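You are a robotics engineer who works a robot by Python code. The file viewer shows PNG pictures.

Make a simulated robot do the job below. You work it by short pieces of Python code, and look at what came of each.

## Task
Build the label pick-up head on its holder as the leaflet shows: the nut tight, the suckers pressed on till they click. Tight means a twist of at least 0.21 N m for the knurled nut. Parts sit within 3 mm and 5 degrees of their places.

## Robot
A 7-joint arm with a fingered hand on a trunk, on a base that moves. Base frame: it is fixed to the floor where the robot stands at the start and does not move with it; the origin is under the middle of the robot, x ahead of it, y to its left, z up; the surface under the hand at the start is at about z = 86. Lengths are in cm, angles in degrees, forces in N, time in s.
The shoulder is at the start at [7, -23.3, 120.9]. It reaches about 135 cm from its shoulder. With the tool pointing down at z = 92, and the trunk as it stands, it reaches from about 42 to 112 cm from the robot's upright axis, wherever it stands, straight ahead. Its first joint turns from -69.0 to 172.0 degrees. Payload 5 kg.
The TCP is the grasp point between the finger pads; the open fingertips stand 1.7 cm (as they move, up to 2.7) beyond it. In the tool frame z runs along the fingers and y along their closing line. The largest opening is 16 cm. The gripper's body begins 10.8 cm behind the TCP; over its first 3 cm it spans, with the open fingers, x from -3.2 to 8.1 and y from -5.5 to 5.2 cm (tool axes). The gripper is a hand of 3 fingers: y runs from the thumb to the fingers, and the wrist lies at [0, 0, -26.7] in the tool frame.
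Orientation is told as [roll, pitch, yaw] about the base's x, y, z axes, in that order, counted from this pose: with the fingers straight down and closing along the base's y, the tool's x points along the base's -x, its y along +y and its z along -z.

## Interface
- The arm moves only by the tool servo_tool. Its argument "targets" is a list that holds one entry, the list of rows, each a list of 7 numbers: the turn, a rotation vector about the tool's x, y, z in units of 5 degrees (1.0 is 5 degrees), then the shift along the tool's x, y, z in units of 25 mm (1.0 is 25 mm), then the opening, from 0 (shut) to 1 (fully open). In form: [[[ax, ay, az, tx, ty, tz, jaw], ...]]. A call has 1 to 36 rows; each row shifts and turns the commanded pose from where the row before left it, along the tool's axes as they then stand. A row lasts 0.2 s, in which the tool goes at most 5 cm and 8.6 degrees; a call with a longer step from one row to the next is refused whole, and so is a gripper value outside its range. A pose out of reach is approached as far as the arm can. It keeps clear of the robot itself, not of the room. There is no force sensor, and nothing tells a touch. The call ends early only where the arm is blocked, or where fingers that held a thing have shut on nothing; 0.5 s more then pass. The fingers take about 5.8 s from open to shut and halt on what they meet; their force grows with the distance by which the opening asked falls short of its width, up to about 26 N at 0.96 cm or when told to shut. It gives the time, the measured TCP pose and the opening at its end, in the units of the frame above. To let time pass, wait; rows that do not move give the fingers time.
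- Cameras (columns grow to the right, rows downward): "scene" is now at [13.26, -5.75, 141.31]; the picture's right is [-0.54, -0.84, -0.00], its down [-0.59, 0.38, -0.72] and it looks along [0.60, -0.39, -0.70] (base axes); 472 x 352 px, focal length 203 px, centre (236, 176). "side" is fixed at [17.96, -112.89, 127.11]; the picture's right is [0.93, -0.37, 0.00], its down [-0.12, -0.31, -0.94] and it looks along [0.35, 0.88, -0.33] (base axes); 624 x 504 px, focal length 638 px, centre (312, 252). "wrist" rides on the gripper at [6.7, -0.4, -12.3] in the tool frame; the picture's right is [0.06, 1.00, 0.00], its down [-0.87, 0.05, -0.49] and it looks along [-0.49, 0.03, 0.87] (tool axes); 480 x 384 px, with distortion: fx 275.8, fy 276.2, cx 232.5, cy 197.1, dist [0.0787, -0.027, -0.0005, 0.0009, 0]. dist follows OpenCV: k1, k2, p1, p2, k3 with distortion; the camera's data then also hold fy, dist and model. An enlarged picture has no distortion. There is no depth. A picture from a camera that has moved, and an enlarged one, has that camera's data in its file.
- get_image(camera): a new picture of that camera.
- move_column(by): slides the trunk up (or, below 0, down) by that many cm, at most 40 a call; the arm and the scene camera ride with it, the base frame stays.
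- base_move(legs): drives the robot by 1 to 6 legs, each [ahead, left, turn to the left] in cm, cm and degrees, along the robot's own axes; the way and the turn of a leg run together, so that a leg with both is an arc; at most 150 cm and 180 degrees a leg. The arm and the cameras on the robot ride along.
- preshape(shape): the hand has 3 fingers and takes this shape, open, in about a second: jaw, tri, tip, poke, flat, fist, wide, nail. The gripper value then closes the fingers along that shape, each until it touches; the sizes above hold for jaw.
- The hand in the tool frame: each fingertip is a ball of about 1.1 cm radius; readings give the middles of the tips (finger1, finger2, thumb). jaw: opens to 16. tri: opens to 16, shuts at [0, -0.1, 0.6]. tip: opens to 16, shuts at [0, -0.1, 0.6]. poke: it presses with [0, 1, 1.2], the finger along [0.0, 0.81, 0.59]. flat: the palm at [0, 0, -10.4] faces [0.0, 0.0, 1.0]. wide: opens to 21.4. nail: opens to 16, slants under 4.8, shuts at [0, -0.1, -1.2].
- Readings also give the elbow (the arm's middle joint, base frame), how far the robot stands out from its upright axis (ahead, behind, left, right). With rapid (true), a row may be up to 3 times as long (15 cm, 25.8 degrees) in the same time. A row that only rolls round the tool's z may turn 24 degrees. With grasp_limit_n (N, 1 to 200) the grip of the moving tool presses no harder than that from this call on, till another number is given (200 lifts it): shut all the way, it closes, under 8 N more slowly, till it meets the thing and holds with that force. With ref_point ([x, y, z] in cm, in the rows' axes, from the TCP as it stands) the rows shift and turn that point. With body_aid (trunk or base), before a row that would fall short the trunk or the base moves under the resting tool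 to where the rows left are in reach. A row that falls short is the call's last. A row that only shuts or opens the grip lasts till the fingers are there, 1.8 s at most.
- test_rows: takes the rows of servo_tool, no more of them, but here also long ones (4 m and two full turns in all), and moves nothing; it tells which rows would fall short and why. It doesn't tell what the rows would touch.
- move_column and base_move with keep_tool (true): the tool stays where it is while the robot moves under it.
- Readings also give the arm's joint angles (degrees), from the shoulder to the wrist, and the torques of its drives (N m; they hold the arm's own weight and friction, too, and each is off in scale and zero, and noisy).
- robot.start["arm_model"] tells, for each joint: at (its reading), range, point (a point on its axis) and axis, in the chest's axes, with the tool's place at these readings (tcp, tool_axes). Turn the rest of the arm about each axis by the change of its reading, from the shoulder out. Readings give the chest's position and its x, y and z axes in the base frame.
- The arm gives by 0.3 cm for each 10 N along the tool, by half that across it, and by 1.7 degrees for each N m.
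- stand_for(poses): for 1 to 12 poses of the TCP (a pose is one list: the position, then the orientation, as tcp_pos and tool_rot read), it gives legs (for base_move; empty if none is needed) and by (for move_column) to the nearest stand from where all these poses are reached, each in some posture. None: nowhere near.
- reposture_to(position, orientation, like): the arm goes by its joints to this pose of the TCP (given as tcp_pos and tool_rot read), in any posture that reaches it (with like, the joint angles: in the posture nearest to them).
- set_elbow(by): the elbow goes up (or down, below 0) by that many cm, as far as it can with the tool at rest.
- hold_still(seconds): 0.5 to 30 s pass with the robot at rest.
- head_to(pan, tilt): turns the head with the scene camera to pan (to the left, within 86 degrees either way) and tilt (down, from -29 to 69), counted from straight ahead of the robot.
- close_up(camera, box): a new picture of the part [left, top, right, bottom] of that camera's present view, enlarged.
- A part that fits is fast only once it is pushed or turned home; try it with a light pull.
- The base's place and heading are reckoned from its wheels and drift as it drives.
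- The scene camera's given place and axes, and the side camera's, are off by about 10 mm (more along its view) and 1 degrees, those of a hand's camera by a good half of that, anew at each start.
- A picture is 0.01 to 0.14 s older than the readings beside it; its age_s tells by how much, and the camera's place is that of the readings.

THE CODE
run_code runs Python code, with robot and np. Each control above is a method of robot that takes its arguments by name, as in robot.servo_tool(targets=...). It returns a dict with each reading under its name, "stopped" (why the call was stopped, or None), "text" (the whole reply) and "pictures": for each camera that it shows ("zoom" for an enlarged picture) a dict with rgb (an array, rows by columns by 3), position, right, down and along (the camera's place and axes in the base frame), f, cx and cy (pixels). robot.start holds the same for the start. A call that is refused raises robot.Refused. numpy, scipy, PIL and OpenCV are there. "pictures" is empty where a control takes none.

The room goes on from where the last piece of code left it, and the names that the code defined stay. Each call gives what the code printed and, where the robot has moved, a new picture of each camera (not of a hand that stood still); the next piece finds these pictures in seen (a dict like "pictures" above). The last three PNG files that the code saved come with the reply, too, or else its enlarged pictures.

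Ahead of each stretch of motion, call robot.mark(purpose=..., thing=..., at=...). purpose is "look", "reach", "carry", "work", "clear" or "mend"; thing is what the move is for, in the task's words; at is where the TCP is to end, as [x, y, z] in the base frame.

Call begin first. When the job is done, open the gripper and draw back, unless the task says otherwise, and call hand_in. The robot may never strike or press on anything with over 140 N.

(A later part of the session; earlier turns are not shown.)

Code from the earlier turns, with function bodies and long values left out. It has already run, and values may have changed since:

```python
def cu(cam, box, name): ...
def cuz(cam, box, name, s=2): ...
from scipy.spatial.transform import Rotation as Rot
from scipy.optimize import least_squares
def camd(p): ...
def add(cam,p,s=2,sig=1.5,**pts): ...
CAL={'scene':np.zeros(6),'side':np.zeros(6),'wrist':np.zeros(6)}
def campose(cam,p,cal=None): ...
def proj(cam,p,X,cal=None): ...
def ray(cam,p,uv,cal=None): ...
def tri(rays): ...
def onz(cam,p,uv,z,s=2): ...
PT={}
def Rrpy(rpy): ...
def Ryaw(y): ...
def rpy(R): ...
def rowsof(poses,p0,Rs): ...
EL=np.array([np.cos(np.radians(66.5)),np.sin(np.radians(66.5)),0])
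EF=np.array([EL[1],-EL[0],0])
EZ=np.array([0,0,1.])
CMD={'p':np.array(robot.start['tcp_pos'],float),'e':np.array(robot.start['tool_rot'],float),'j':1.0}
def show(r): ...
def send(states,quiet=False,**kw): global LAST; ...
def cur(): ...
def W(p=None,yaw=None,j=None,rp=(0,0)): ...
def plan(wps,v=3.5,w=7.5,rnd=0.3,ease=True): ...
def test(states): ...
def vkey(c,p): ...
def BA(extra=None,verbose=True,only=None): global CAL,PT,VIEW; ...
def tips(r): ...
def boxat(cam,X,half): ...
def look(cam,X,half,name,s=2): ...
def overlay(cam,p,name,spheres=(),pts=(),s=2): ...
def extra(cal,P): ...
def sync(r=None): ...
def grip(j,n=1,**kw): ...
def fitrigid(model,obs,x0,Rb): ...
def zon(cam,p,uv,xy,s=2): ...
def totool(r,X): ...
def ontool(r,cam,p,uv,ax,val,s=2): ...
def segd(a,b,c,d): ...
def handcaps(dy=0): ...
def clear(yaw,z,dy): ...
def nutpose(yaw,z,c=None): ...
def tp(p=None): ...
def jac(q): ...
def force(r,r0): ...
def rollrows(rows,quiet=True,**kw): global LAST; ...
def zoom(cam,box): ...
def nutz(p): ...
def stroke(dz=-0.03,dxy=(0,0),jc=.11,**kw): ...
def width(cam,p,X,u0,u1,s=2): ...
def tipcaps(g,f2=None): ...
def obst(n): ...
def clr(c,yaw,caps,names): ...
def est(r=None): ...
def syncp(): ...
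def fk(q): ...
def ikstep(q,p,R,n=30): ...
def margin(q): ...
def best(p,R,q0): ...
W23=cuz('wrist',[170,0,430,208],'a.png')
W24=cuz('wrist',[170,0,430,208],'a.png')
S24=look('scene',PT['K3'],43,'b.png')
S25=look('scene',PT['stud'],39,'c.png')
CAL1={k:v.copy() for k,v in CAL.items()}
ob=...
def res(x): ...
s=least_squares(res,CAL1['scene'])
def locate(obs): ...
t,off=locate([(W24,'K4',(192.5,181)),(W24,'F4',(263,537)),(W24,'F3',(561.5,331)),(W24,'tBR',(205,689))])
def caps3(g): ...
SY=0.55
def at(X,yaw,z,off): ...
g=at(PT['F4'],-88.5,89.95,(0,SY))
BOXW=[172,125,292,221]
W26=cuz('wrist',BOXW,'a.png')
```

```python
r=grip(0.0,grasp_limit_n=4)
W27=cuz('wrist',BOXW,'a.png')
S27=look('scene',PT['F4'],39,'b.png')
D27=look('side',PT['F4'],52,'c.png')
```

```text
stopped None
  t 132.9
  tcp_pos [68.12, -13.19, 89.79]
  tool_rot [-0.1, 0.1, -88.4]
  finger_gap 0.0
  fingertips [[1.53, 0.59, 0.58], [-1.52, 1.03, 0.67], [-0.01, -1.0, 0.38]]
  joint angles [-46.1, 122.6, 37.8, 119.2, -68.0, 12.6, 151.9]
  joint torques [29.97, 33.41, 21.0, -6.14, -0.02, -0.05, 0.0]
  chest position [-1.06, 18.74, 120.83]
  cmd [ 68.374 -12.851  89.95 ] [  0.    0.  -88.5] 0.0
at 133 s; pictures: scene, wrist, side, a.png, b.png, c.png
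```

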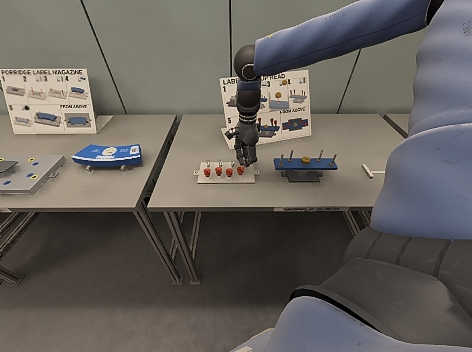

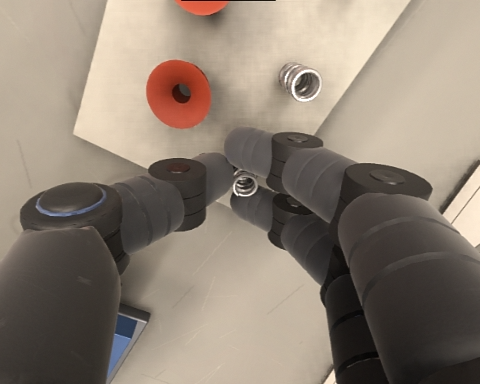

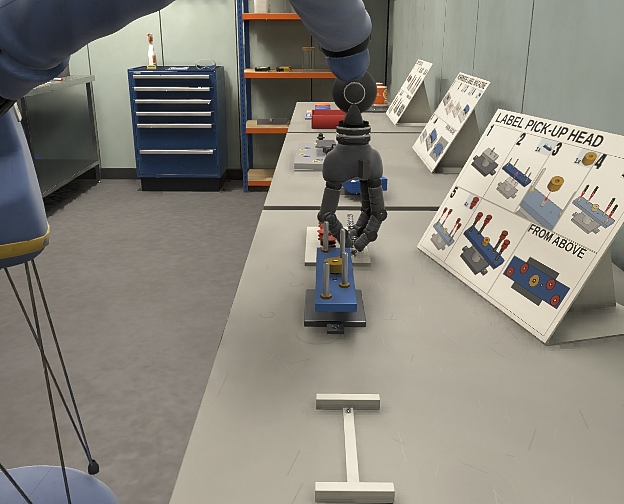

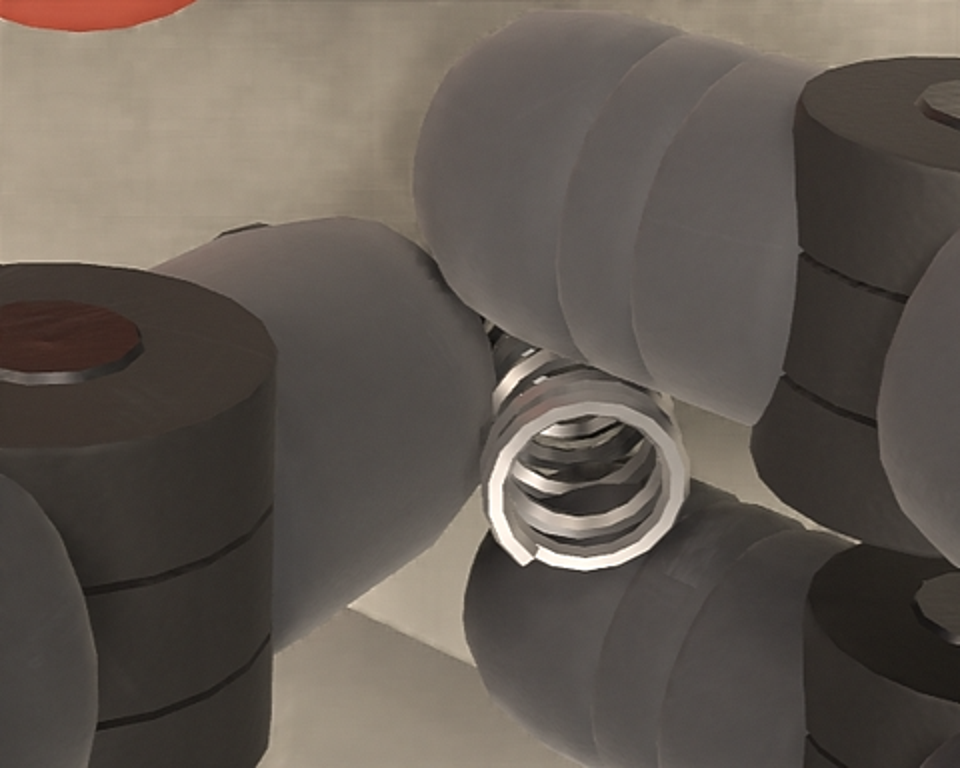

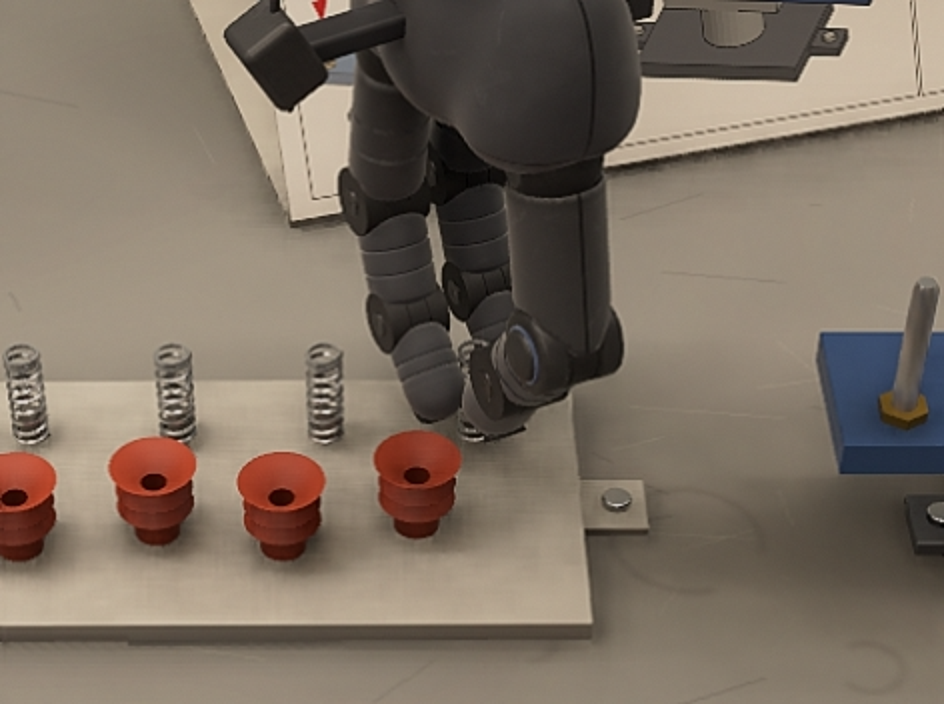

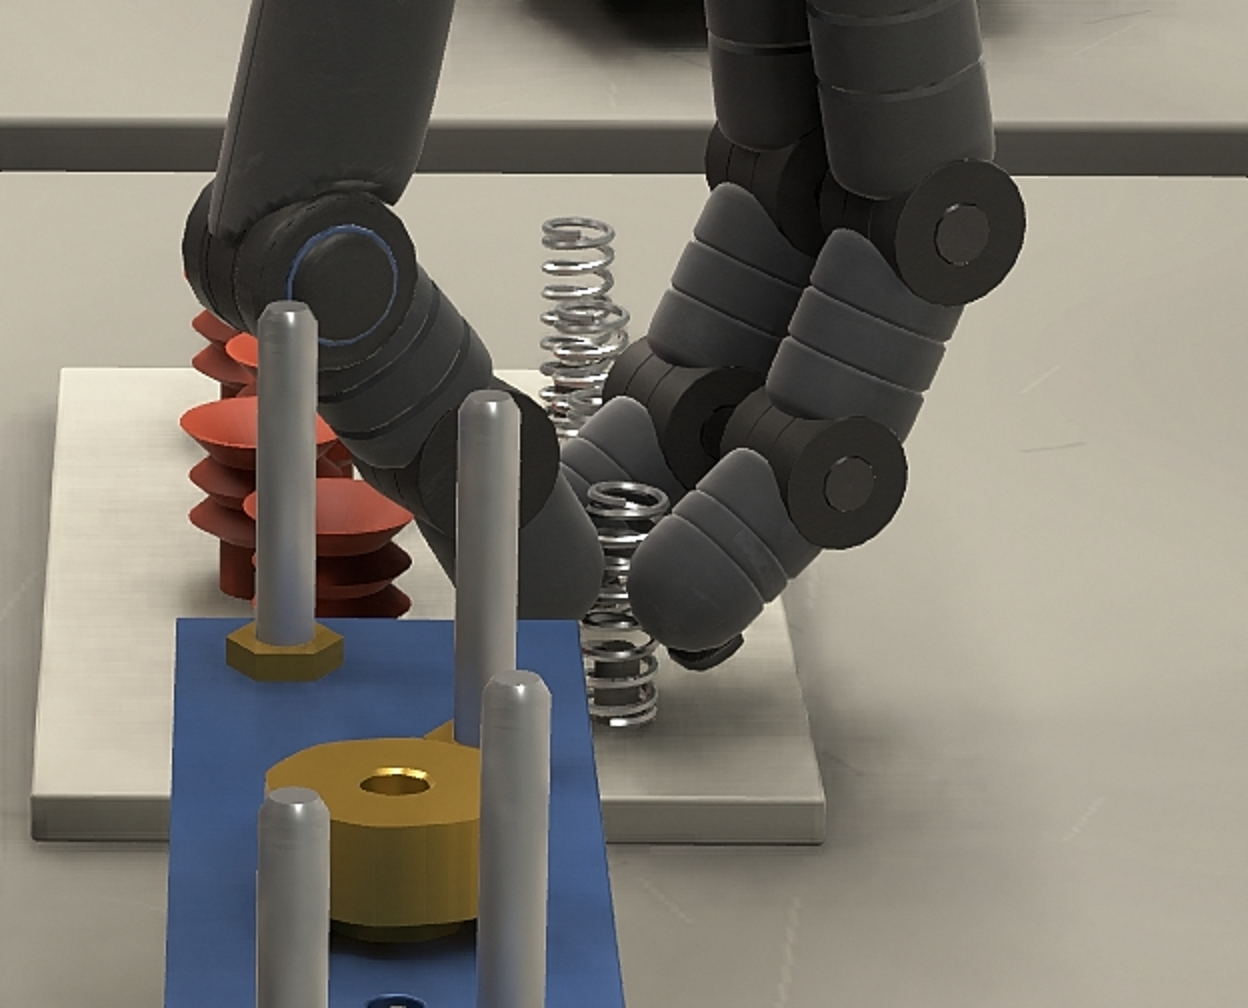

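```python
robot.mark(purpose='carry',thing='spring',at=[58.2,-22.6,101.3])
r=send(plan([W(CMD['p']+[0,0,3.0])],v=0.7))
W28=cuz('wrist',BOXW,'a.png')
S28=look('scene',PT['F4']+[0,0,2],39,'b.png')
D28=look('side',PT['F4']+[0,0,2],52,'c.png')
```

```text
stopped None
  t 134.7
  tcp_pos [68.26, -13.21, 93.15]
  tool_rot [0.0, 0.1, -88.4]
  finger_gap 0.0
  fingertips [[1.53, 0.59, 0.58], [-1.47, 0.98, 0.69], [-0.01, -1.0, 0.38]]
  joint angles [-43.2, 122.7, 38.0, 119.2, -69.8, 15.1, 151.7]
  joint torques [29.55, 34.64, 20.95, -7.4, -0.02, 0.02, -0.08]
  chest position [-1.06, 18.74, 120.83]
  cmd [ 68.374 -12.851  92.95 ] [  0.    0.  -88.5] 0.0
at 135 s; pictures: scene, wrist, side, a.png, b.png, c.png
```

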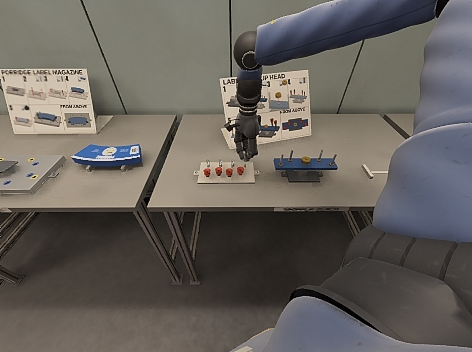

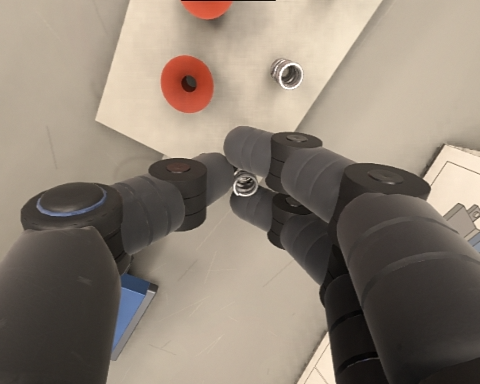

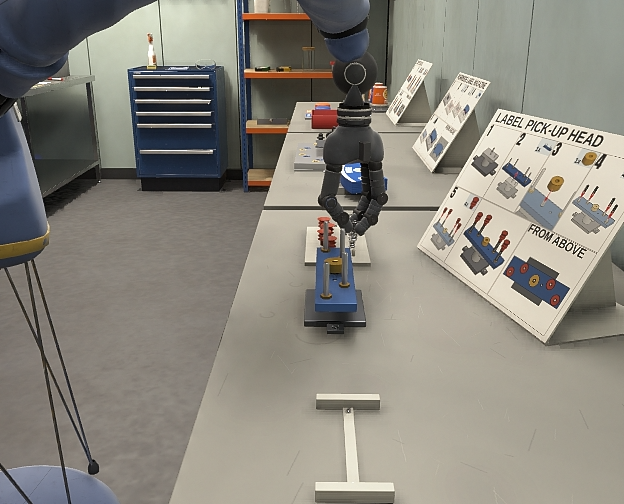

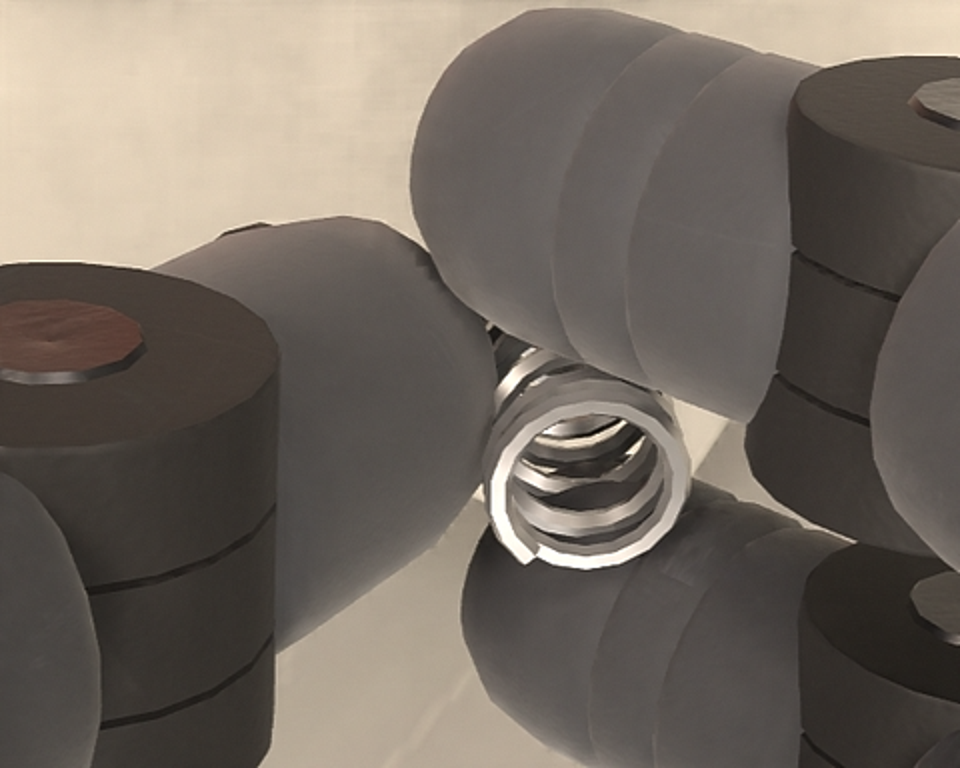

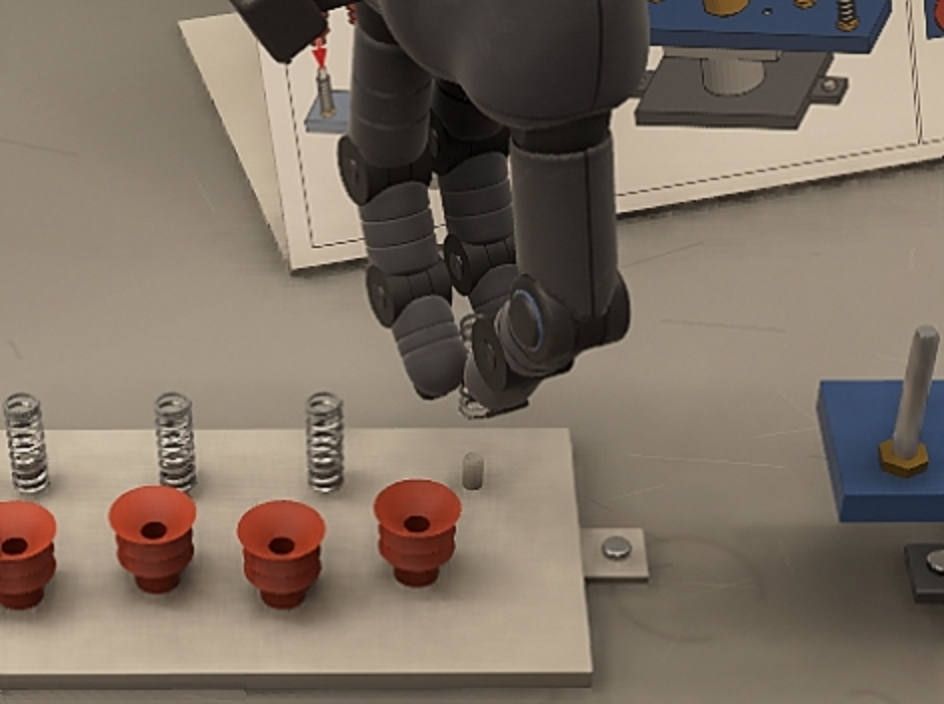

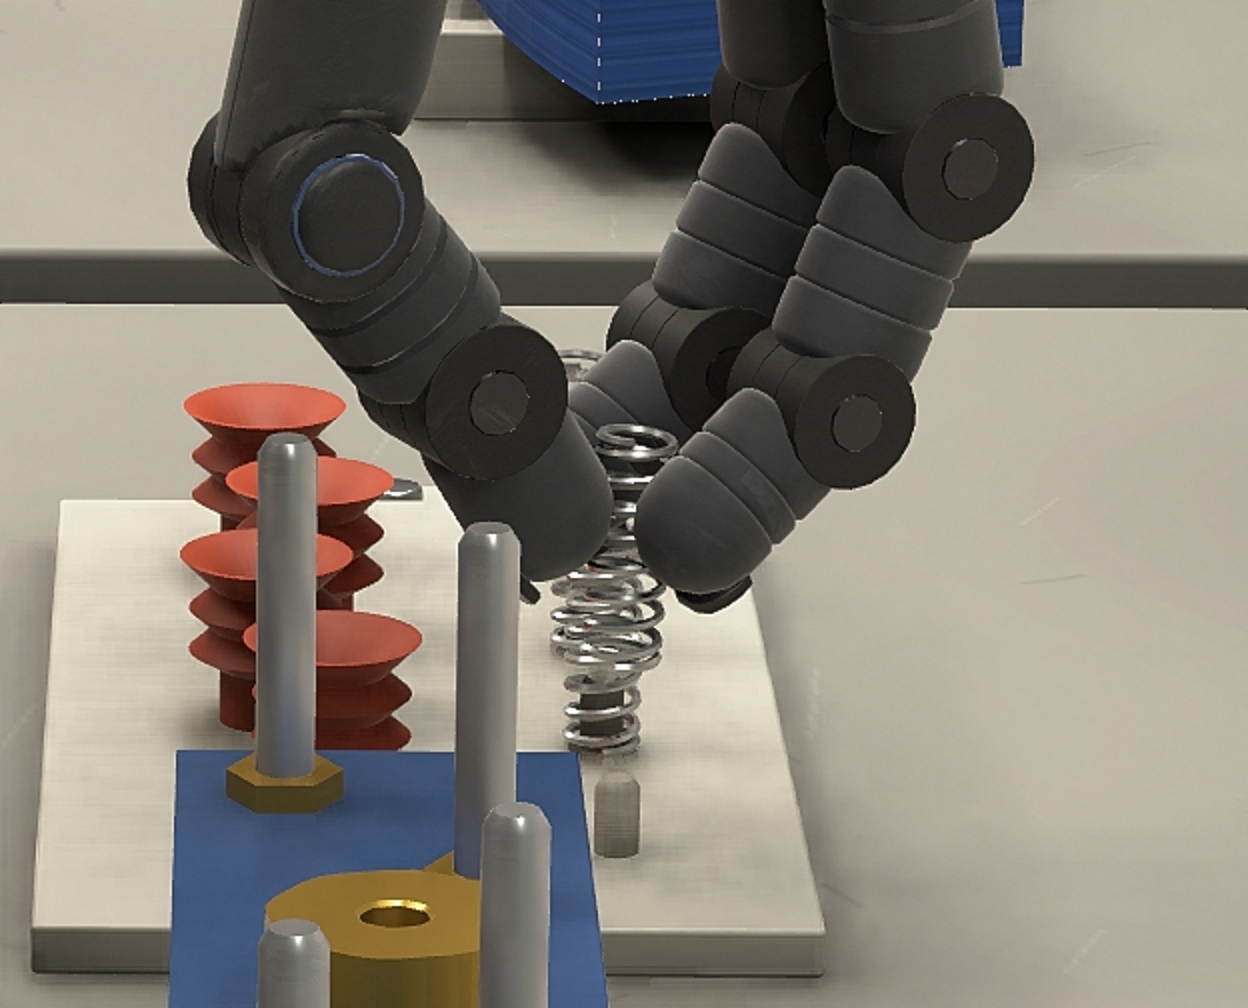

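```python
tgt=at(PT['R1'],-83.5,100.9,(0,0.6))
robot.mark(purpose='carry',thing='spring',at=list(map(float,tgt)))
a=CMD['p'].copy()
r=send(plan([W([a[0]-1,a[1]-1,102.5]),W(tgt+[0,0,1.5],-83.5),W(tgt,-83.5)],v=2.0,rnd=.5))
def views(X,tag):
    w=cuz('wrist',BOXW,'a.png');s=look('scene',X,39,'b.png');d=look('side',X,52,'c.png');return w,s,d
W29,S29,D29=views(PT['R1']+[0,0,1],'')
for cam,p in (('scene',S29),('side',D29)): print(cam,[2*proj(cam,p,PT['R1']+[0,0,h]) for h in (0,.55,4.05)])
```

```text
stopped None
  t 137.9
  tcp_pos [57.98, -22.94, 101.1]
  tool_rot [0.0, 0.0, -83.5]
  finger_gap 0.0
  fingertips [[1.53, 0.59, 0.58], [-1.47, 0.98, 0.69], [-0.01, -1.0, 0.38]]
  joint angles [-8.6, 120.4, 9.2, 128.4, -70.1, 22.4, 140.4]
  joint torques [17.1, 52.23, 18.78, -9.72, 0.08, -0.11, -0.04]
  chest position [-1.32, 18.64, 120.84]
  cmd [ 58.216 -22.675 100.9  ] [  0.    0.  -83.5] 0.0
scene [array([463.462, 377.623]), array([466.281, 362.716]), array([484.932, 264.077])]
side [array([623.695, 571.425]), array([623.98, 532.12]), array([625.818, 278.693])]
at 138 s; pictures: scene, wrist, side, a.png, b.png, c.png
```

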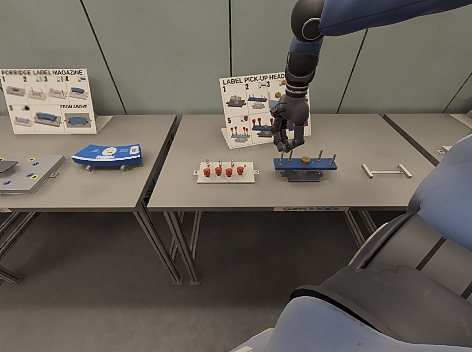

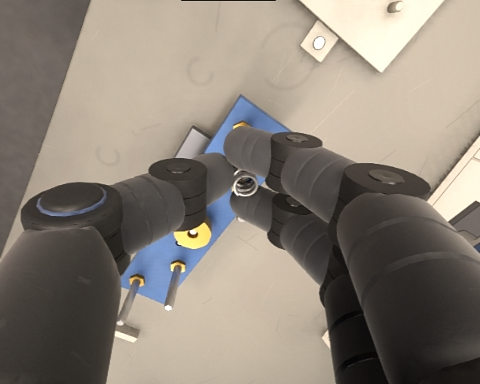

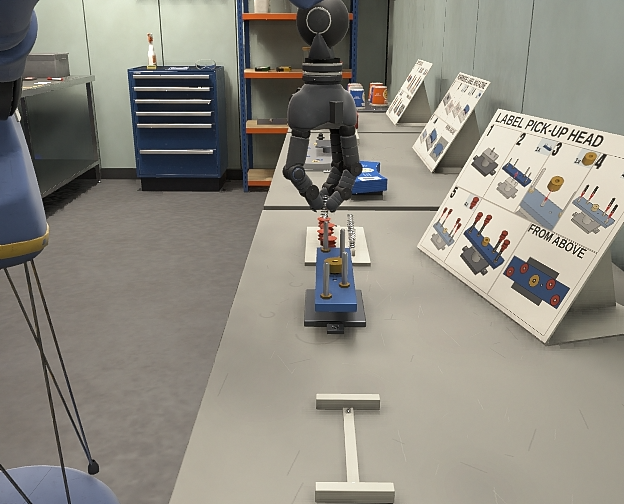

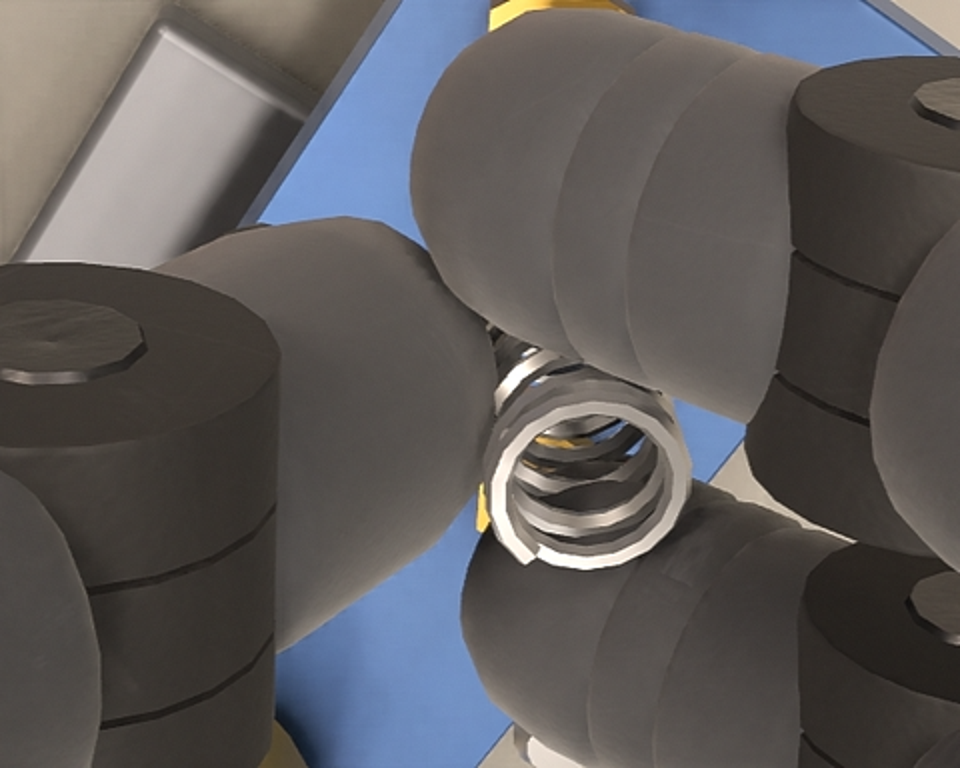

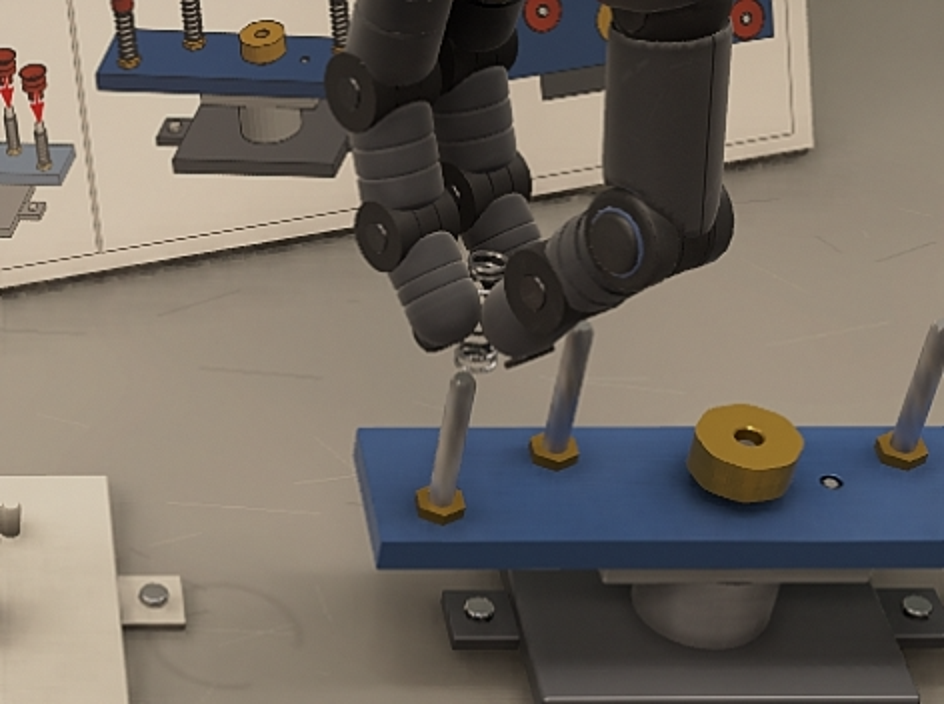

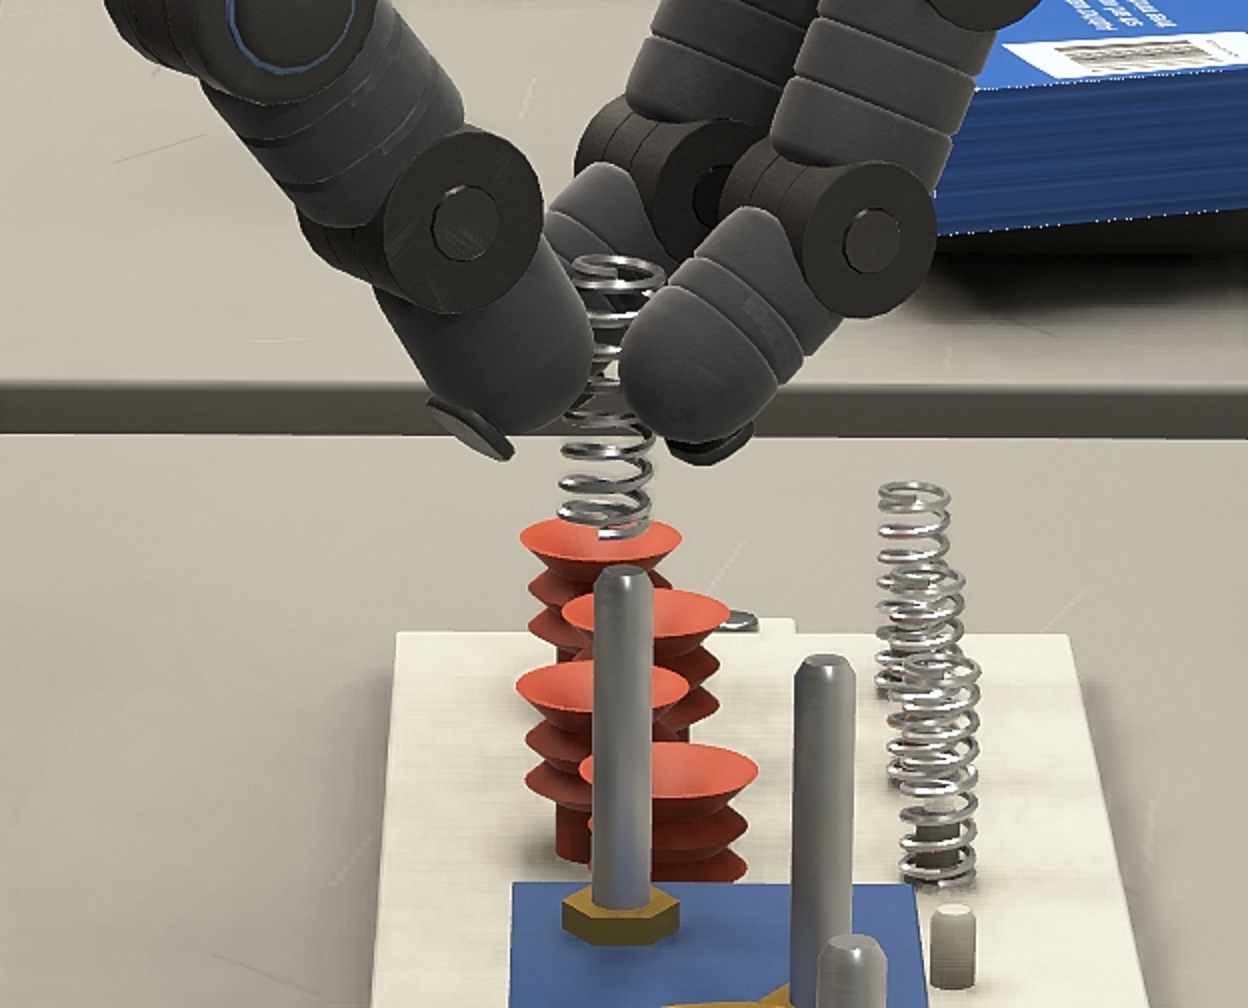

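```python
def tri2(S,D,us,ud,ref=None,refuv=None):
    ds=np.zeros(2) if ref is None else np.array(refuv)-2*proj('scene',S,PT[ref])
    X,e=tri([ray('scene',S,(np.array(us)-ds)/2),ray('side',D,np.array(ud)/2)]);return X,e[0]
def axis(S,D,b,t,post,ref=None,refuv=None):
    B,e1=tri2(S,D,*b,ref,refuv);T,e2=tri2(S,D,*t,ref,refuv)
    for nm,X,e in (('bottom',B,e1),('top',T,e2)):
        d=X-PT[post];print(nm,'EL %.2f EF %.2f z %.2f  err %.2f'%(d@EL,d@EF,d[2],e))
    return B,T
B,T=axis(S29,D29,((476,360),(604,521)),((487,262),(617,267)),'R1','R1',(464,376.5))
def aligned(B,T,post,gain=1.0):
    u=(T-B)/np.linalg.norm(T-B);rv=np.cross(u,EZ)*gain;Q=Rot.from_rotvec(rv).as_matrix()
    e=rpy(Q@Rrpy(CMD['e']));e[2]+=360*round((CMD['e'][2]-e[2])/360)
    o=Q@(CMD['p']-B);print('new rpy',e)
    j=CMD['j']
    return lambda h,d=np.zeros(3): np.array([*(PT[post]+o+h*EZ+d),*e,j])
A=aligned(B,T,'R1')
```

```text
bottom EL -0.19 EF -0.26 z 0.78  err 0.02
top EL 0.01 EF -0.13 z 4.19  err 0.02
new rpy [  3.565   1.79  -83.444]
at 138 s; pictures: none, as the robot has not moved
```

```python
A=aligned(B,T,'R1',.85)
r=send(plan([A(0.1)],v=0.4,w=2))
W30,S30,D30=views(PT['R1']+[0,0,1],'')
```

```text
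new rpy [  3.03    1.522 -83.46 ]
  stopped None
  t 139.0
  tcp_pos [58.26, -22.99, 100.4]
  tool_rot [3.0, 1.4, -83.4]
  finger_gap 0.0
  fingertips [[1.53, 0.59, 0.58], [-1.47, 0.98, 0.69], [-0.01, -1.0, 0.38]]
  joint angles [-5.6, 117.3, 7.3, 129.3, -69.6, 19.7, 140.0]
  joint torques [15.39, 55.72, 20.09, -9.29, 0.12, -0.03, -0.08]
  chest position [-1.3, 18.62, 120.83]
  cmd [ 58.388 -22.695 100.204] [  3.03    1.522 -83.46 ] 0.0
at 139 s; pictures: scene, wrist, side, a.png, b.png, c.png
```

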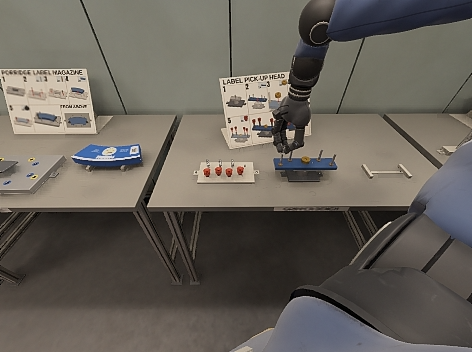

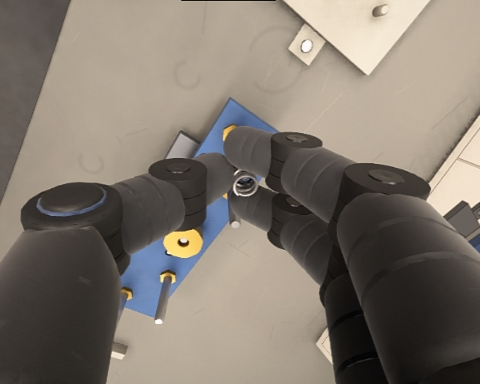

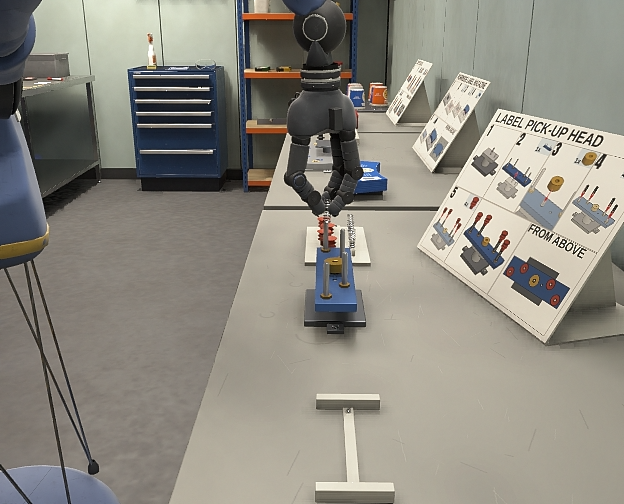

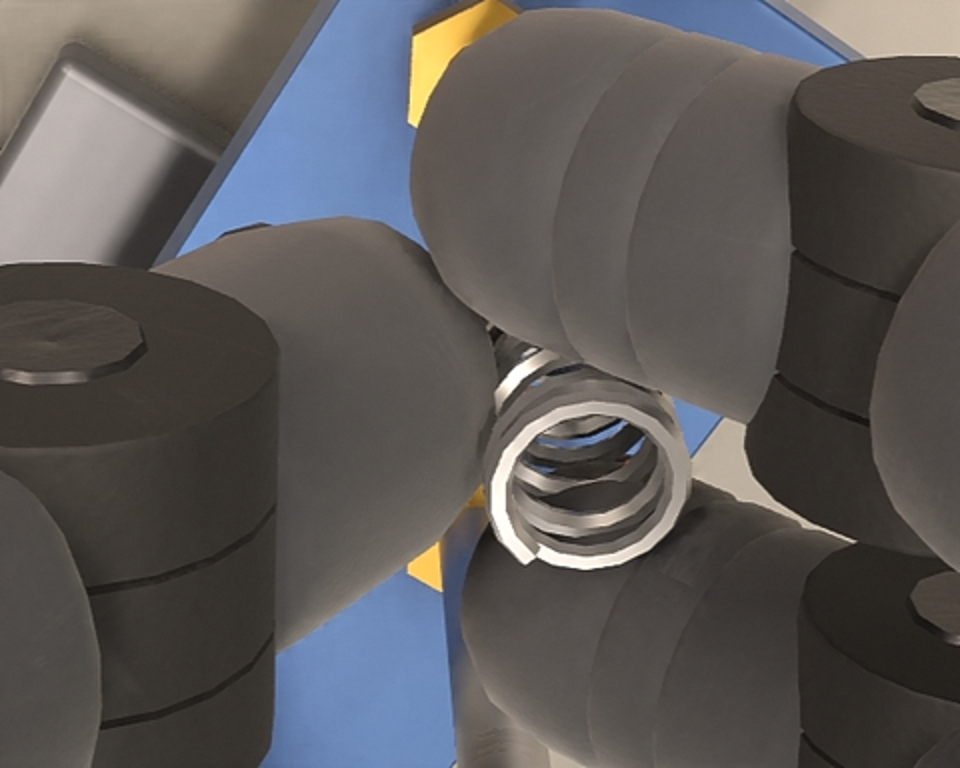

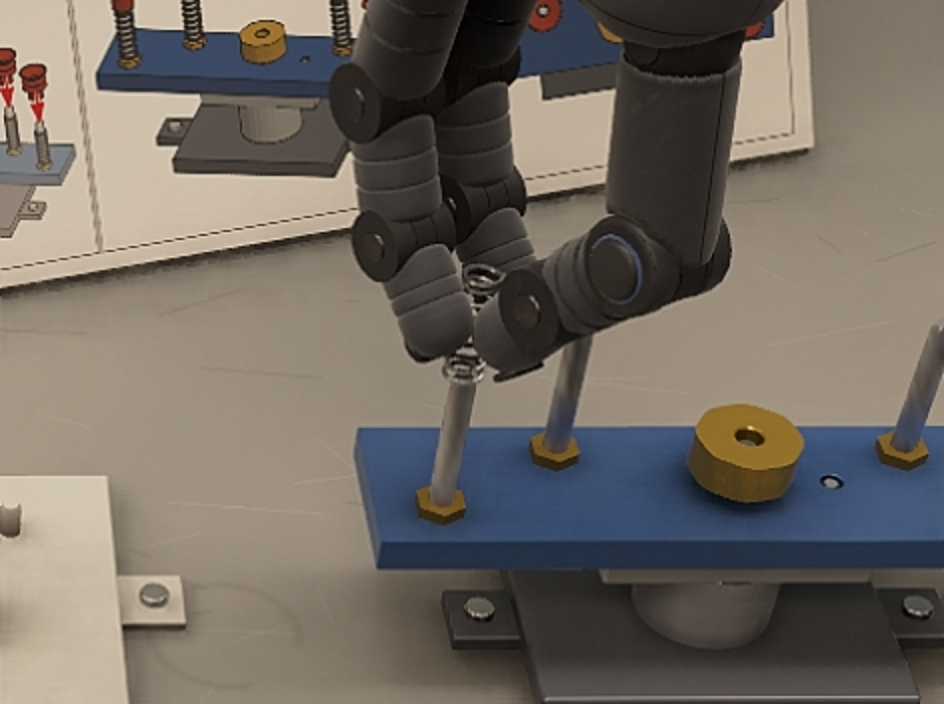

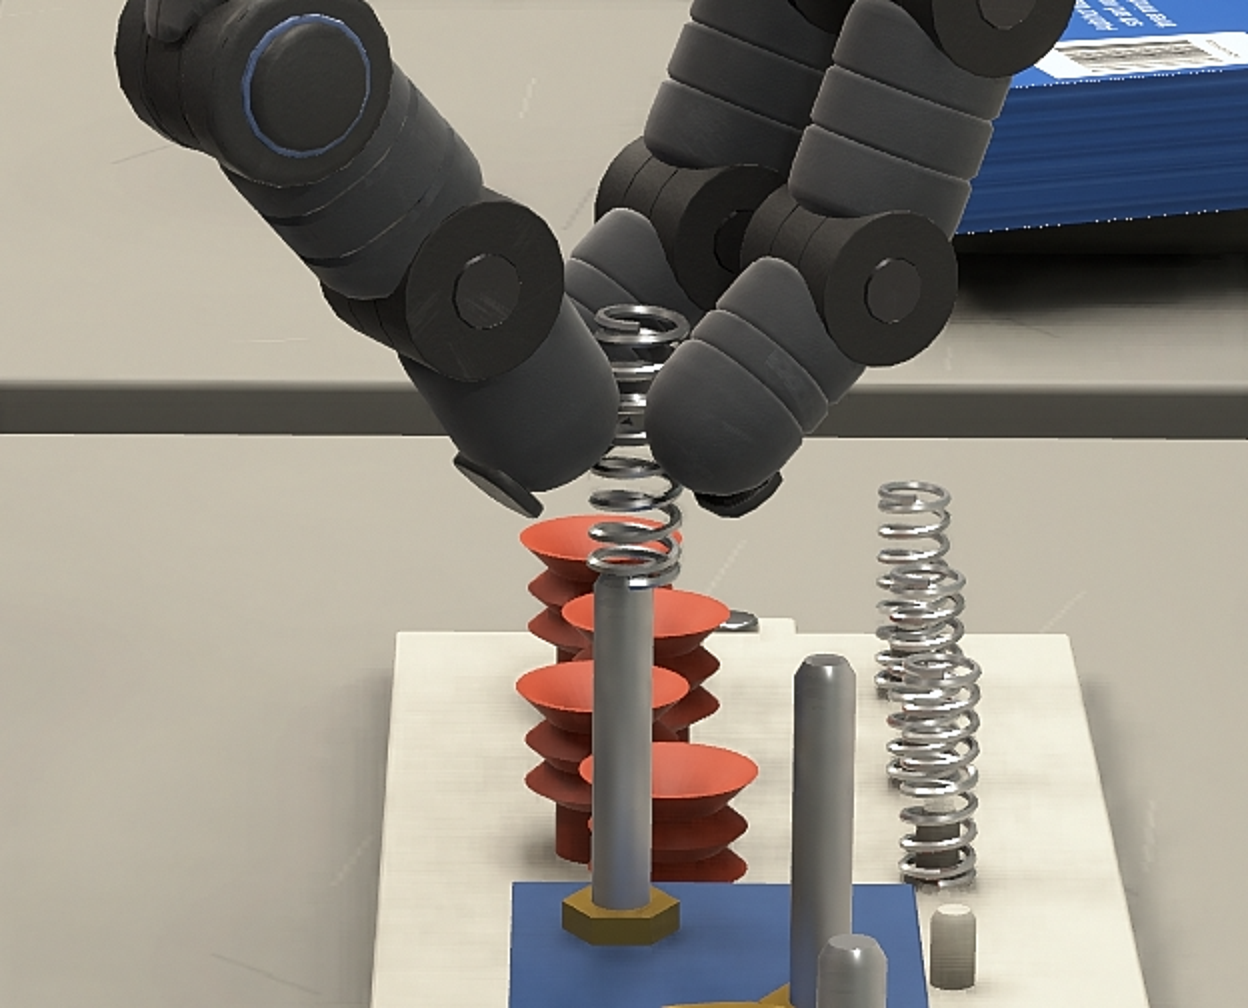

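```python
B,T=axis(S30,D30,((463,372),(634,570)),((482,275),(643,317)),'R1')
A=aligned(B,T,'R1',.6)
r=send([A(0.05)]+[A(h) for h in (-0.1,-0.35,-0.7,-1.1,-1.5)])
W31,S31,D31=views(PT['R1']+[0,0,1],'')
```

```text
bottom EL 0.00 EF 0.16 z 0.05  err 0.03
top EL -0.02 EF 0.23 z 3.52  err 0.01
new rpy [  3.488   0.99  -83.45 ]
  stopped None
  t 140.5
  tcp_pos [58.09, -22.73, 98.67]
  tool_rot [3.6, 1.2, -83.4]
  finger_gap 0.0
  fingertips [[1.53, 0.59, 0.58], [-1.47, 0.98, 0.69], [-0.01, -1.0, 0.38]]
  joint angles [-6.4, 116.4, 6.8, 130.3, -68.9, 17.2, 140.7]
  joint torques [16.74, 54.52, 19.52, -8.26, 0.21, -0.17, -0.02]
  chest position [-1.29, 18.62, 120.84]
  cmd [ 58.214 -22.609  98.652] [  3.488   0.99  -83.45 ] 0.0
at 141 s; pictures: scene, wrist, side, a.png, b.png, c.png
```

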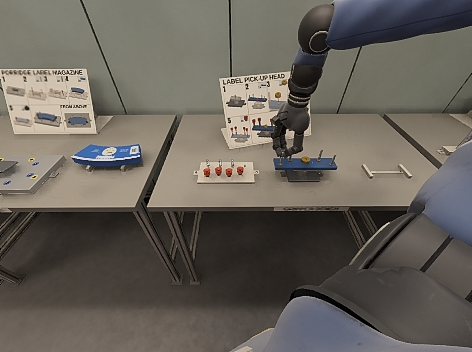

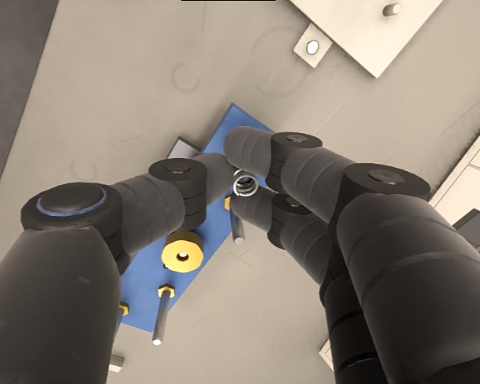

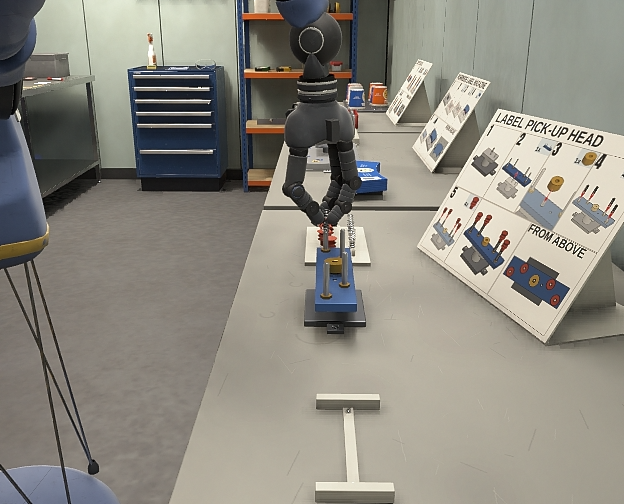

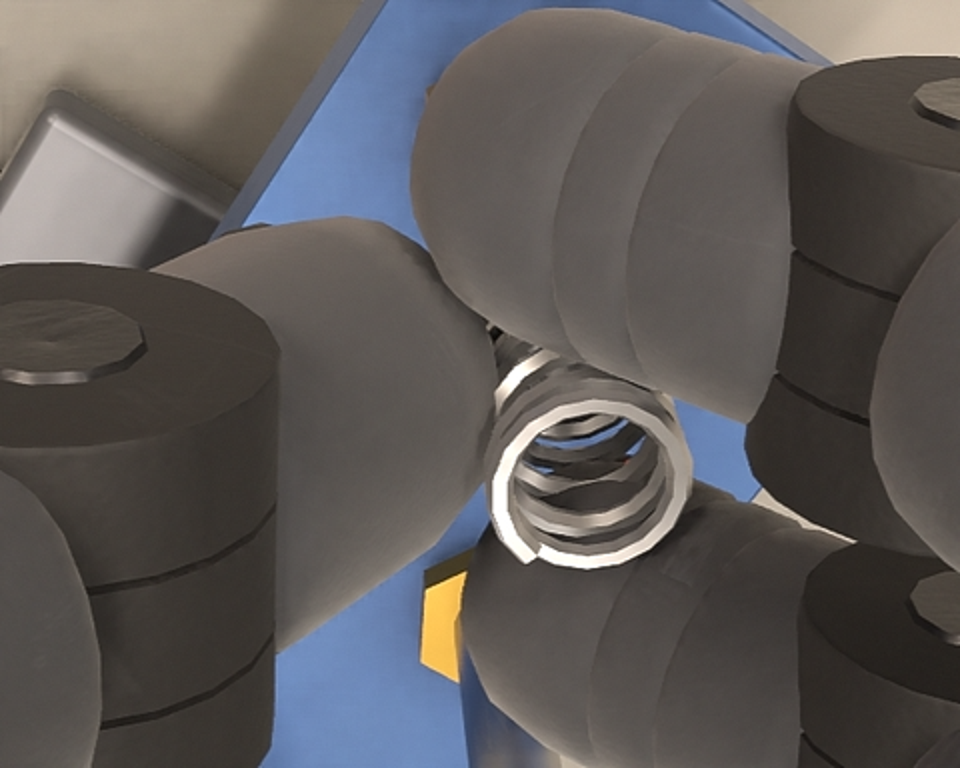

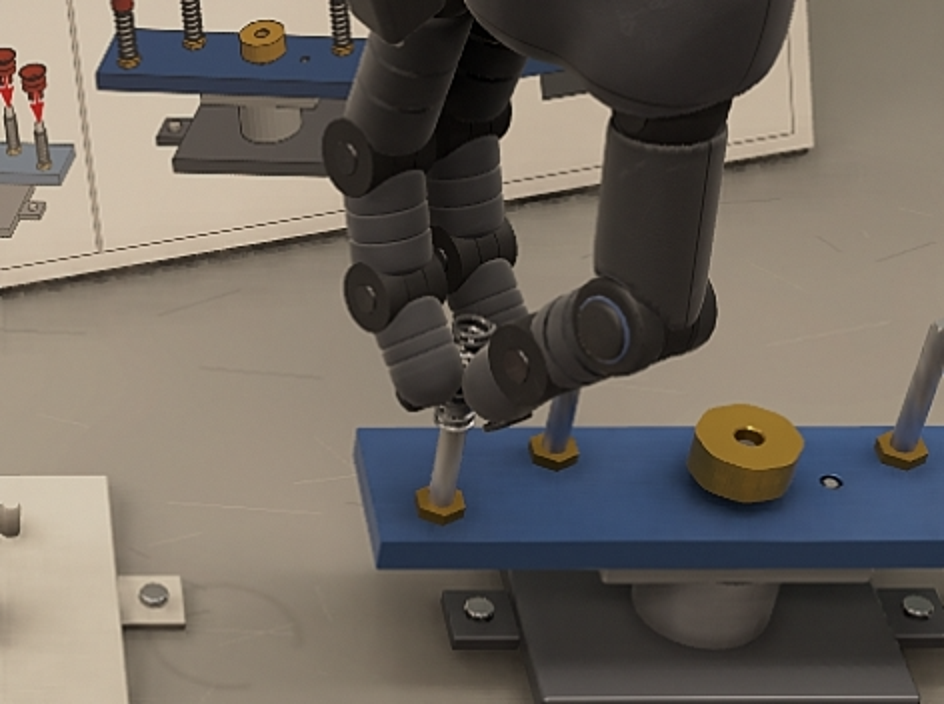

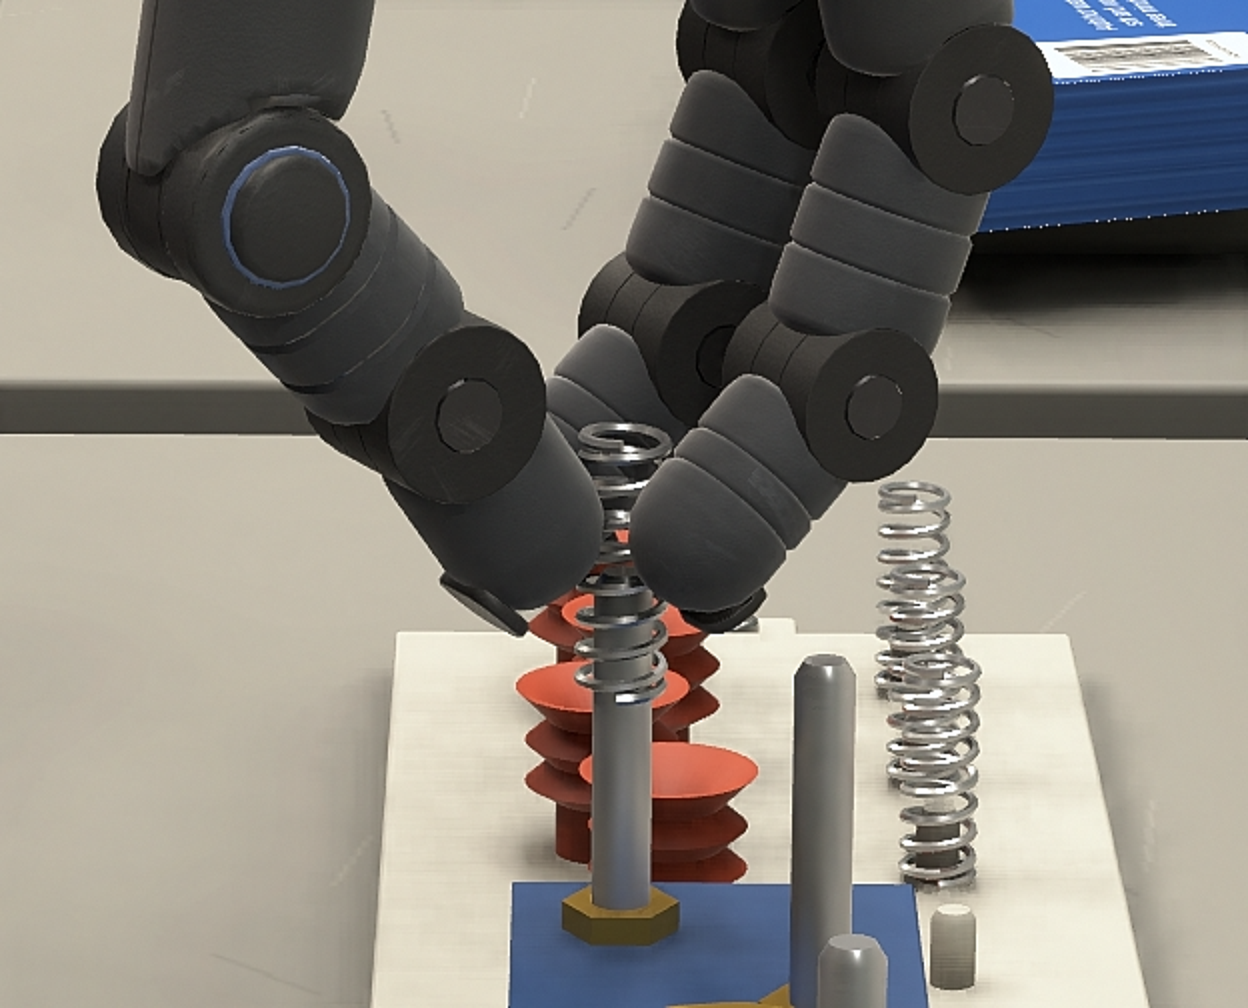

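```python
def finish_spring(A,h=-4.5):
    robot.mark(purpose='carry',thing='spring',at=list(map(float,A(h)[:3])))
    r=send(plan([A(h)],v=0.7),quiet=True)
    robot.mark(purpose='clear',thing='spring',at=list(map(float,A(1.0)[:3])))
    r=grip(0.11,quiet=True)
def goto_pick(n,yaw,z,off,j,thing,zup=102):
    a=cur();tgt=at(PT[n],yaw,z,off)
    robot.mark(purpose='reach',thing=thing,at=list(map(float,tgt)))
    up=a.copy();up[2]=zup
    return send(plan([up,W([tgt[0],tgt[1],max(98.5,z+2)],yaw,j),W(tgt,yaw,j)],v=2.4,rnd=.35))
finish_spring(A)
r=goto_pick('F3',-108.5,92.7,(0,SY),.11,'spring')
W32=cuz('wrist',[110,0,370,208],'a.png')
for n in ('K2','K3','K4','F3','F2'): print(n,2*proj('wrist',W32,PT[n]-off))
D32=cuz('side',[284,200,388,284],'c.png')
```

```text
stopped None
  t 147.7
  tcp_pos [70.2, -8.34, 92.82]
  tool_rot [0.2, 0.1, -108.4]
  finger_gap 1.85
  fingertips [[1.47, 1.86, 0.58], [-1.43, 2.03, 0.57], [-0.02, -2.15, 0.51]]
  joint angles [-65.1, 120.7, 67.6, 116.4, -83.8, 10.4, 173.3]
  joint torques [33.25, 18.67, 22.86, -5.59, 0.09, -0.03, -0.11]
  chest position [-1.13, 18.81, 120.77]
  cmd [70.422 -8.102 92.7  ] [   0.     0.  -108.5] 0.11
K2 [200.404 134.053]
K3 [140.277 435.997]
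K4 [198.412 696.281]
F3 [483.206 586.547]
F2 [546.999 234.238]
at 148 s; pictures: scene, wrist, side, a.png, c.png
```

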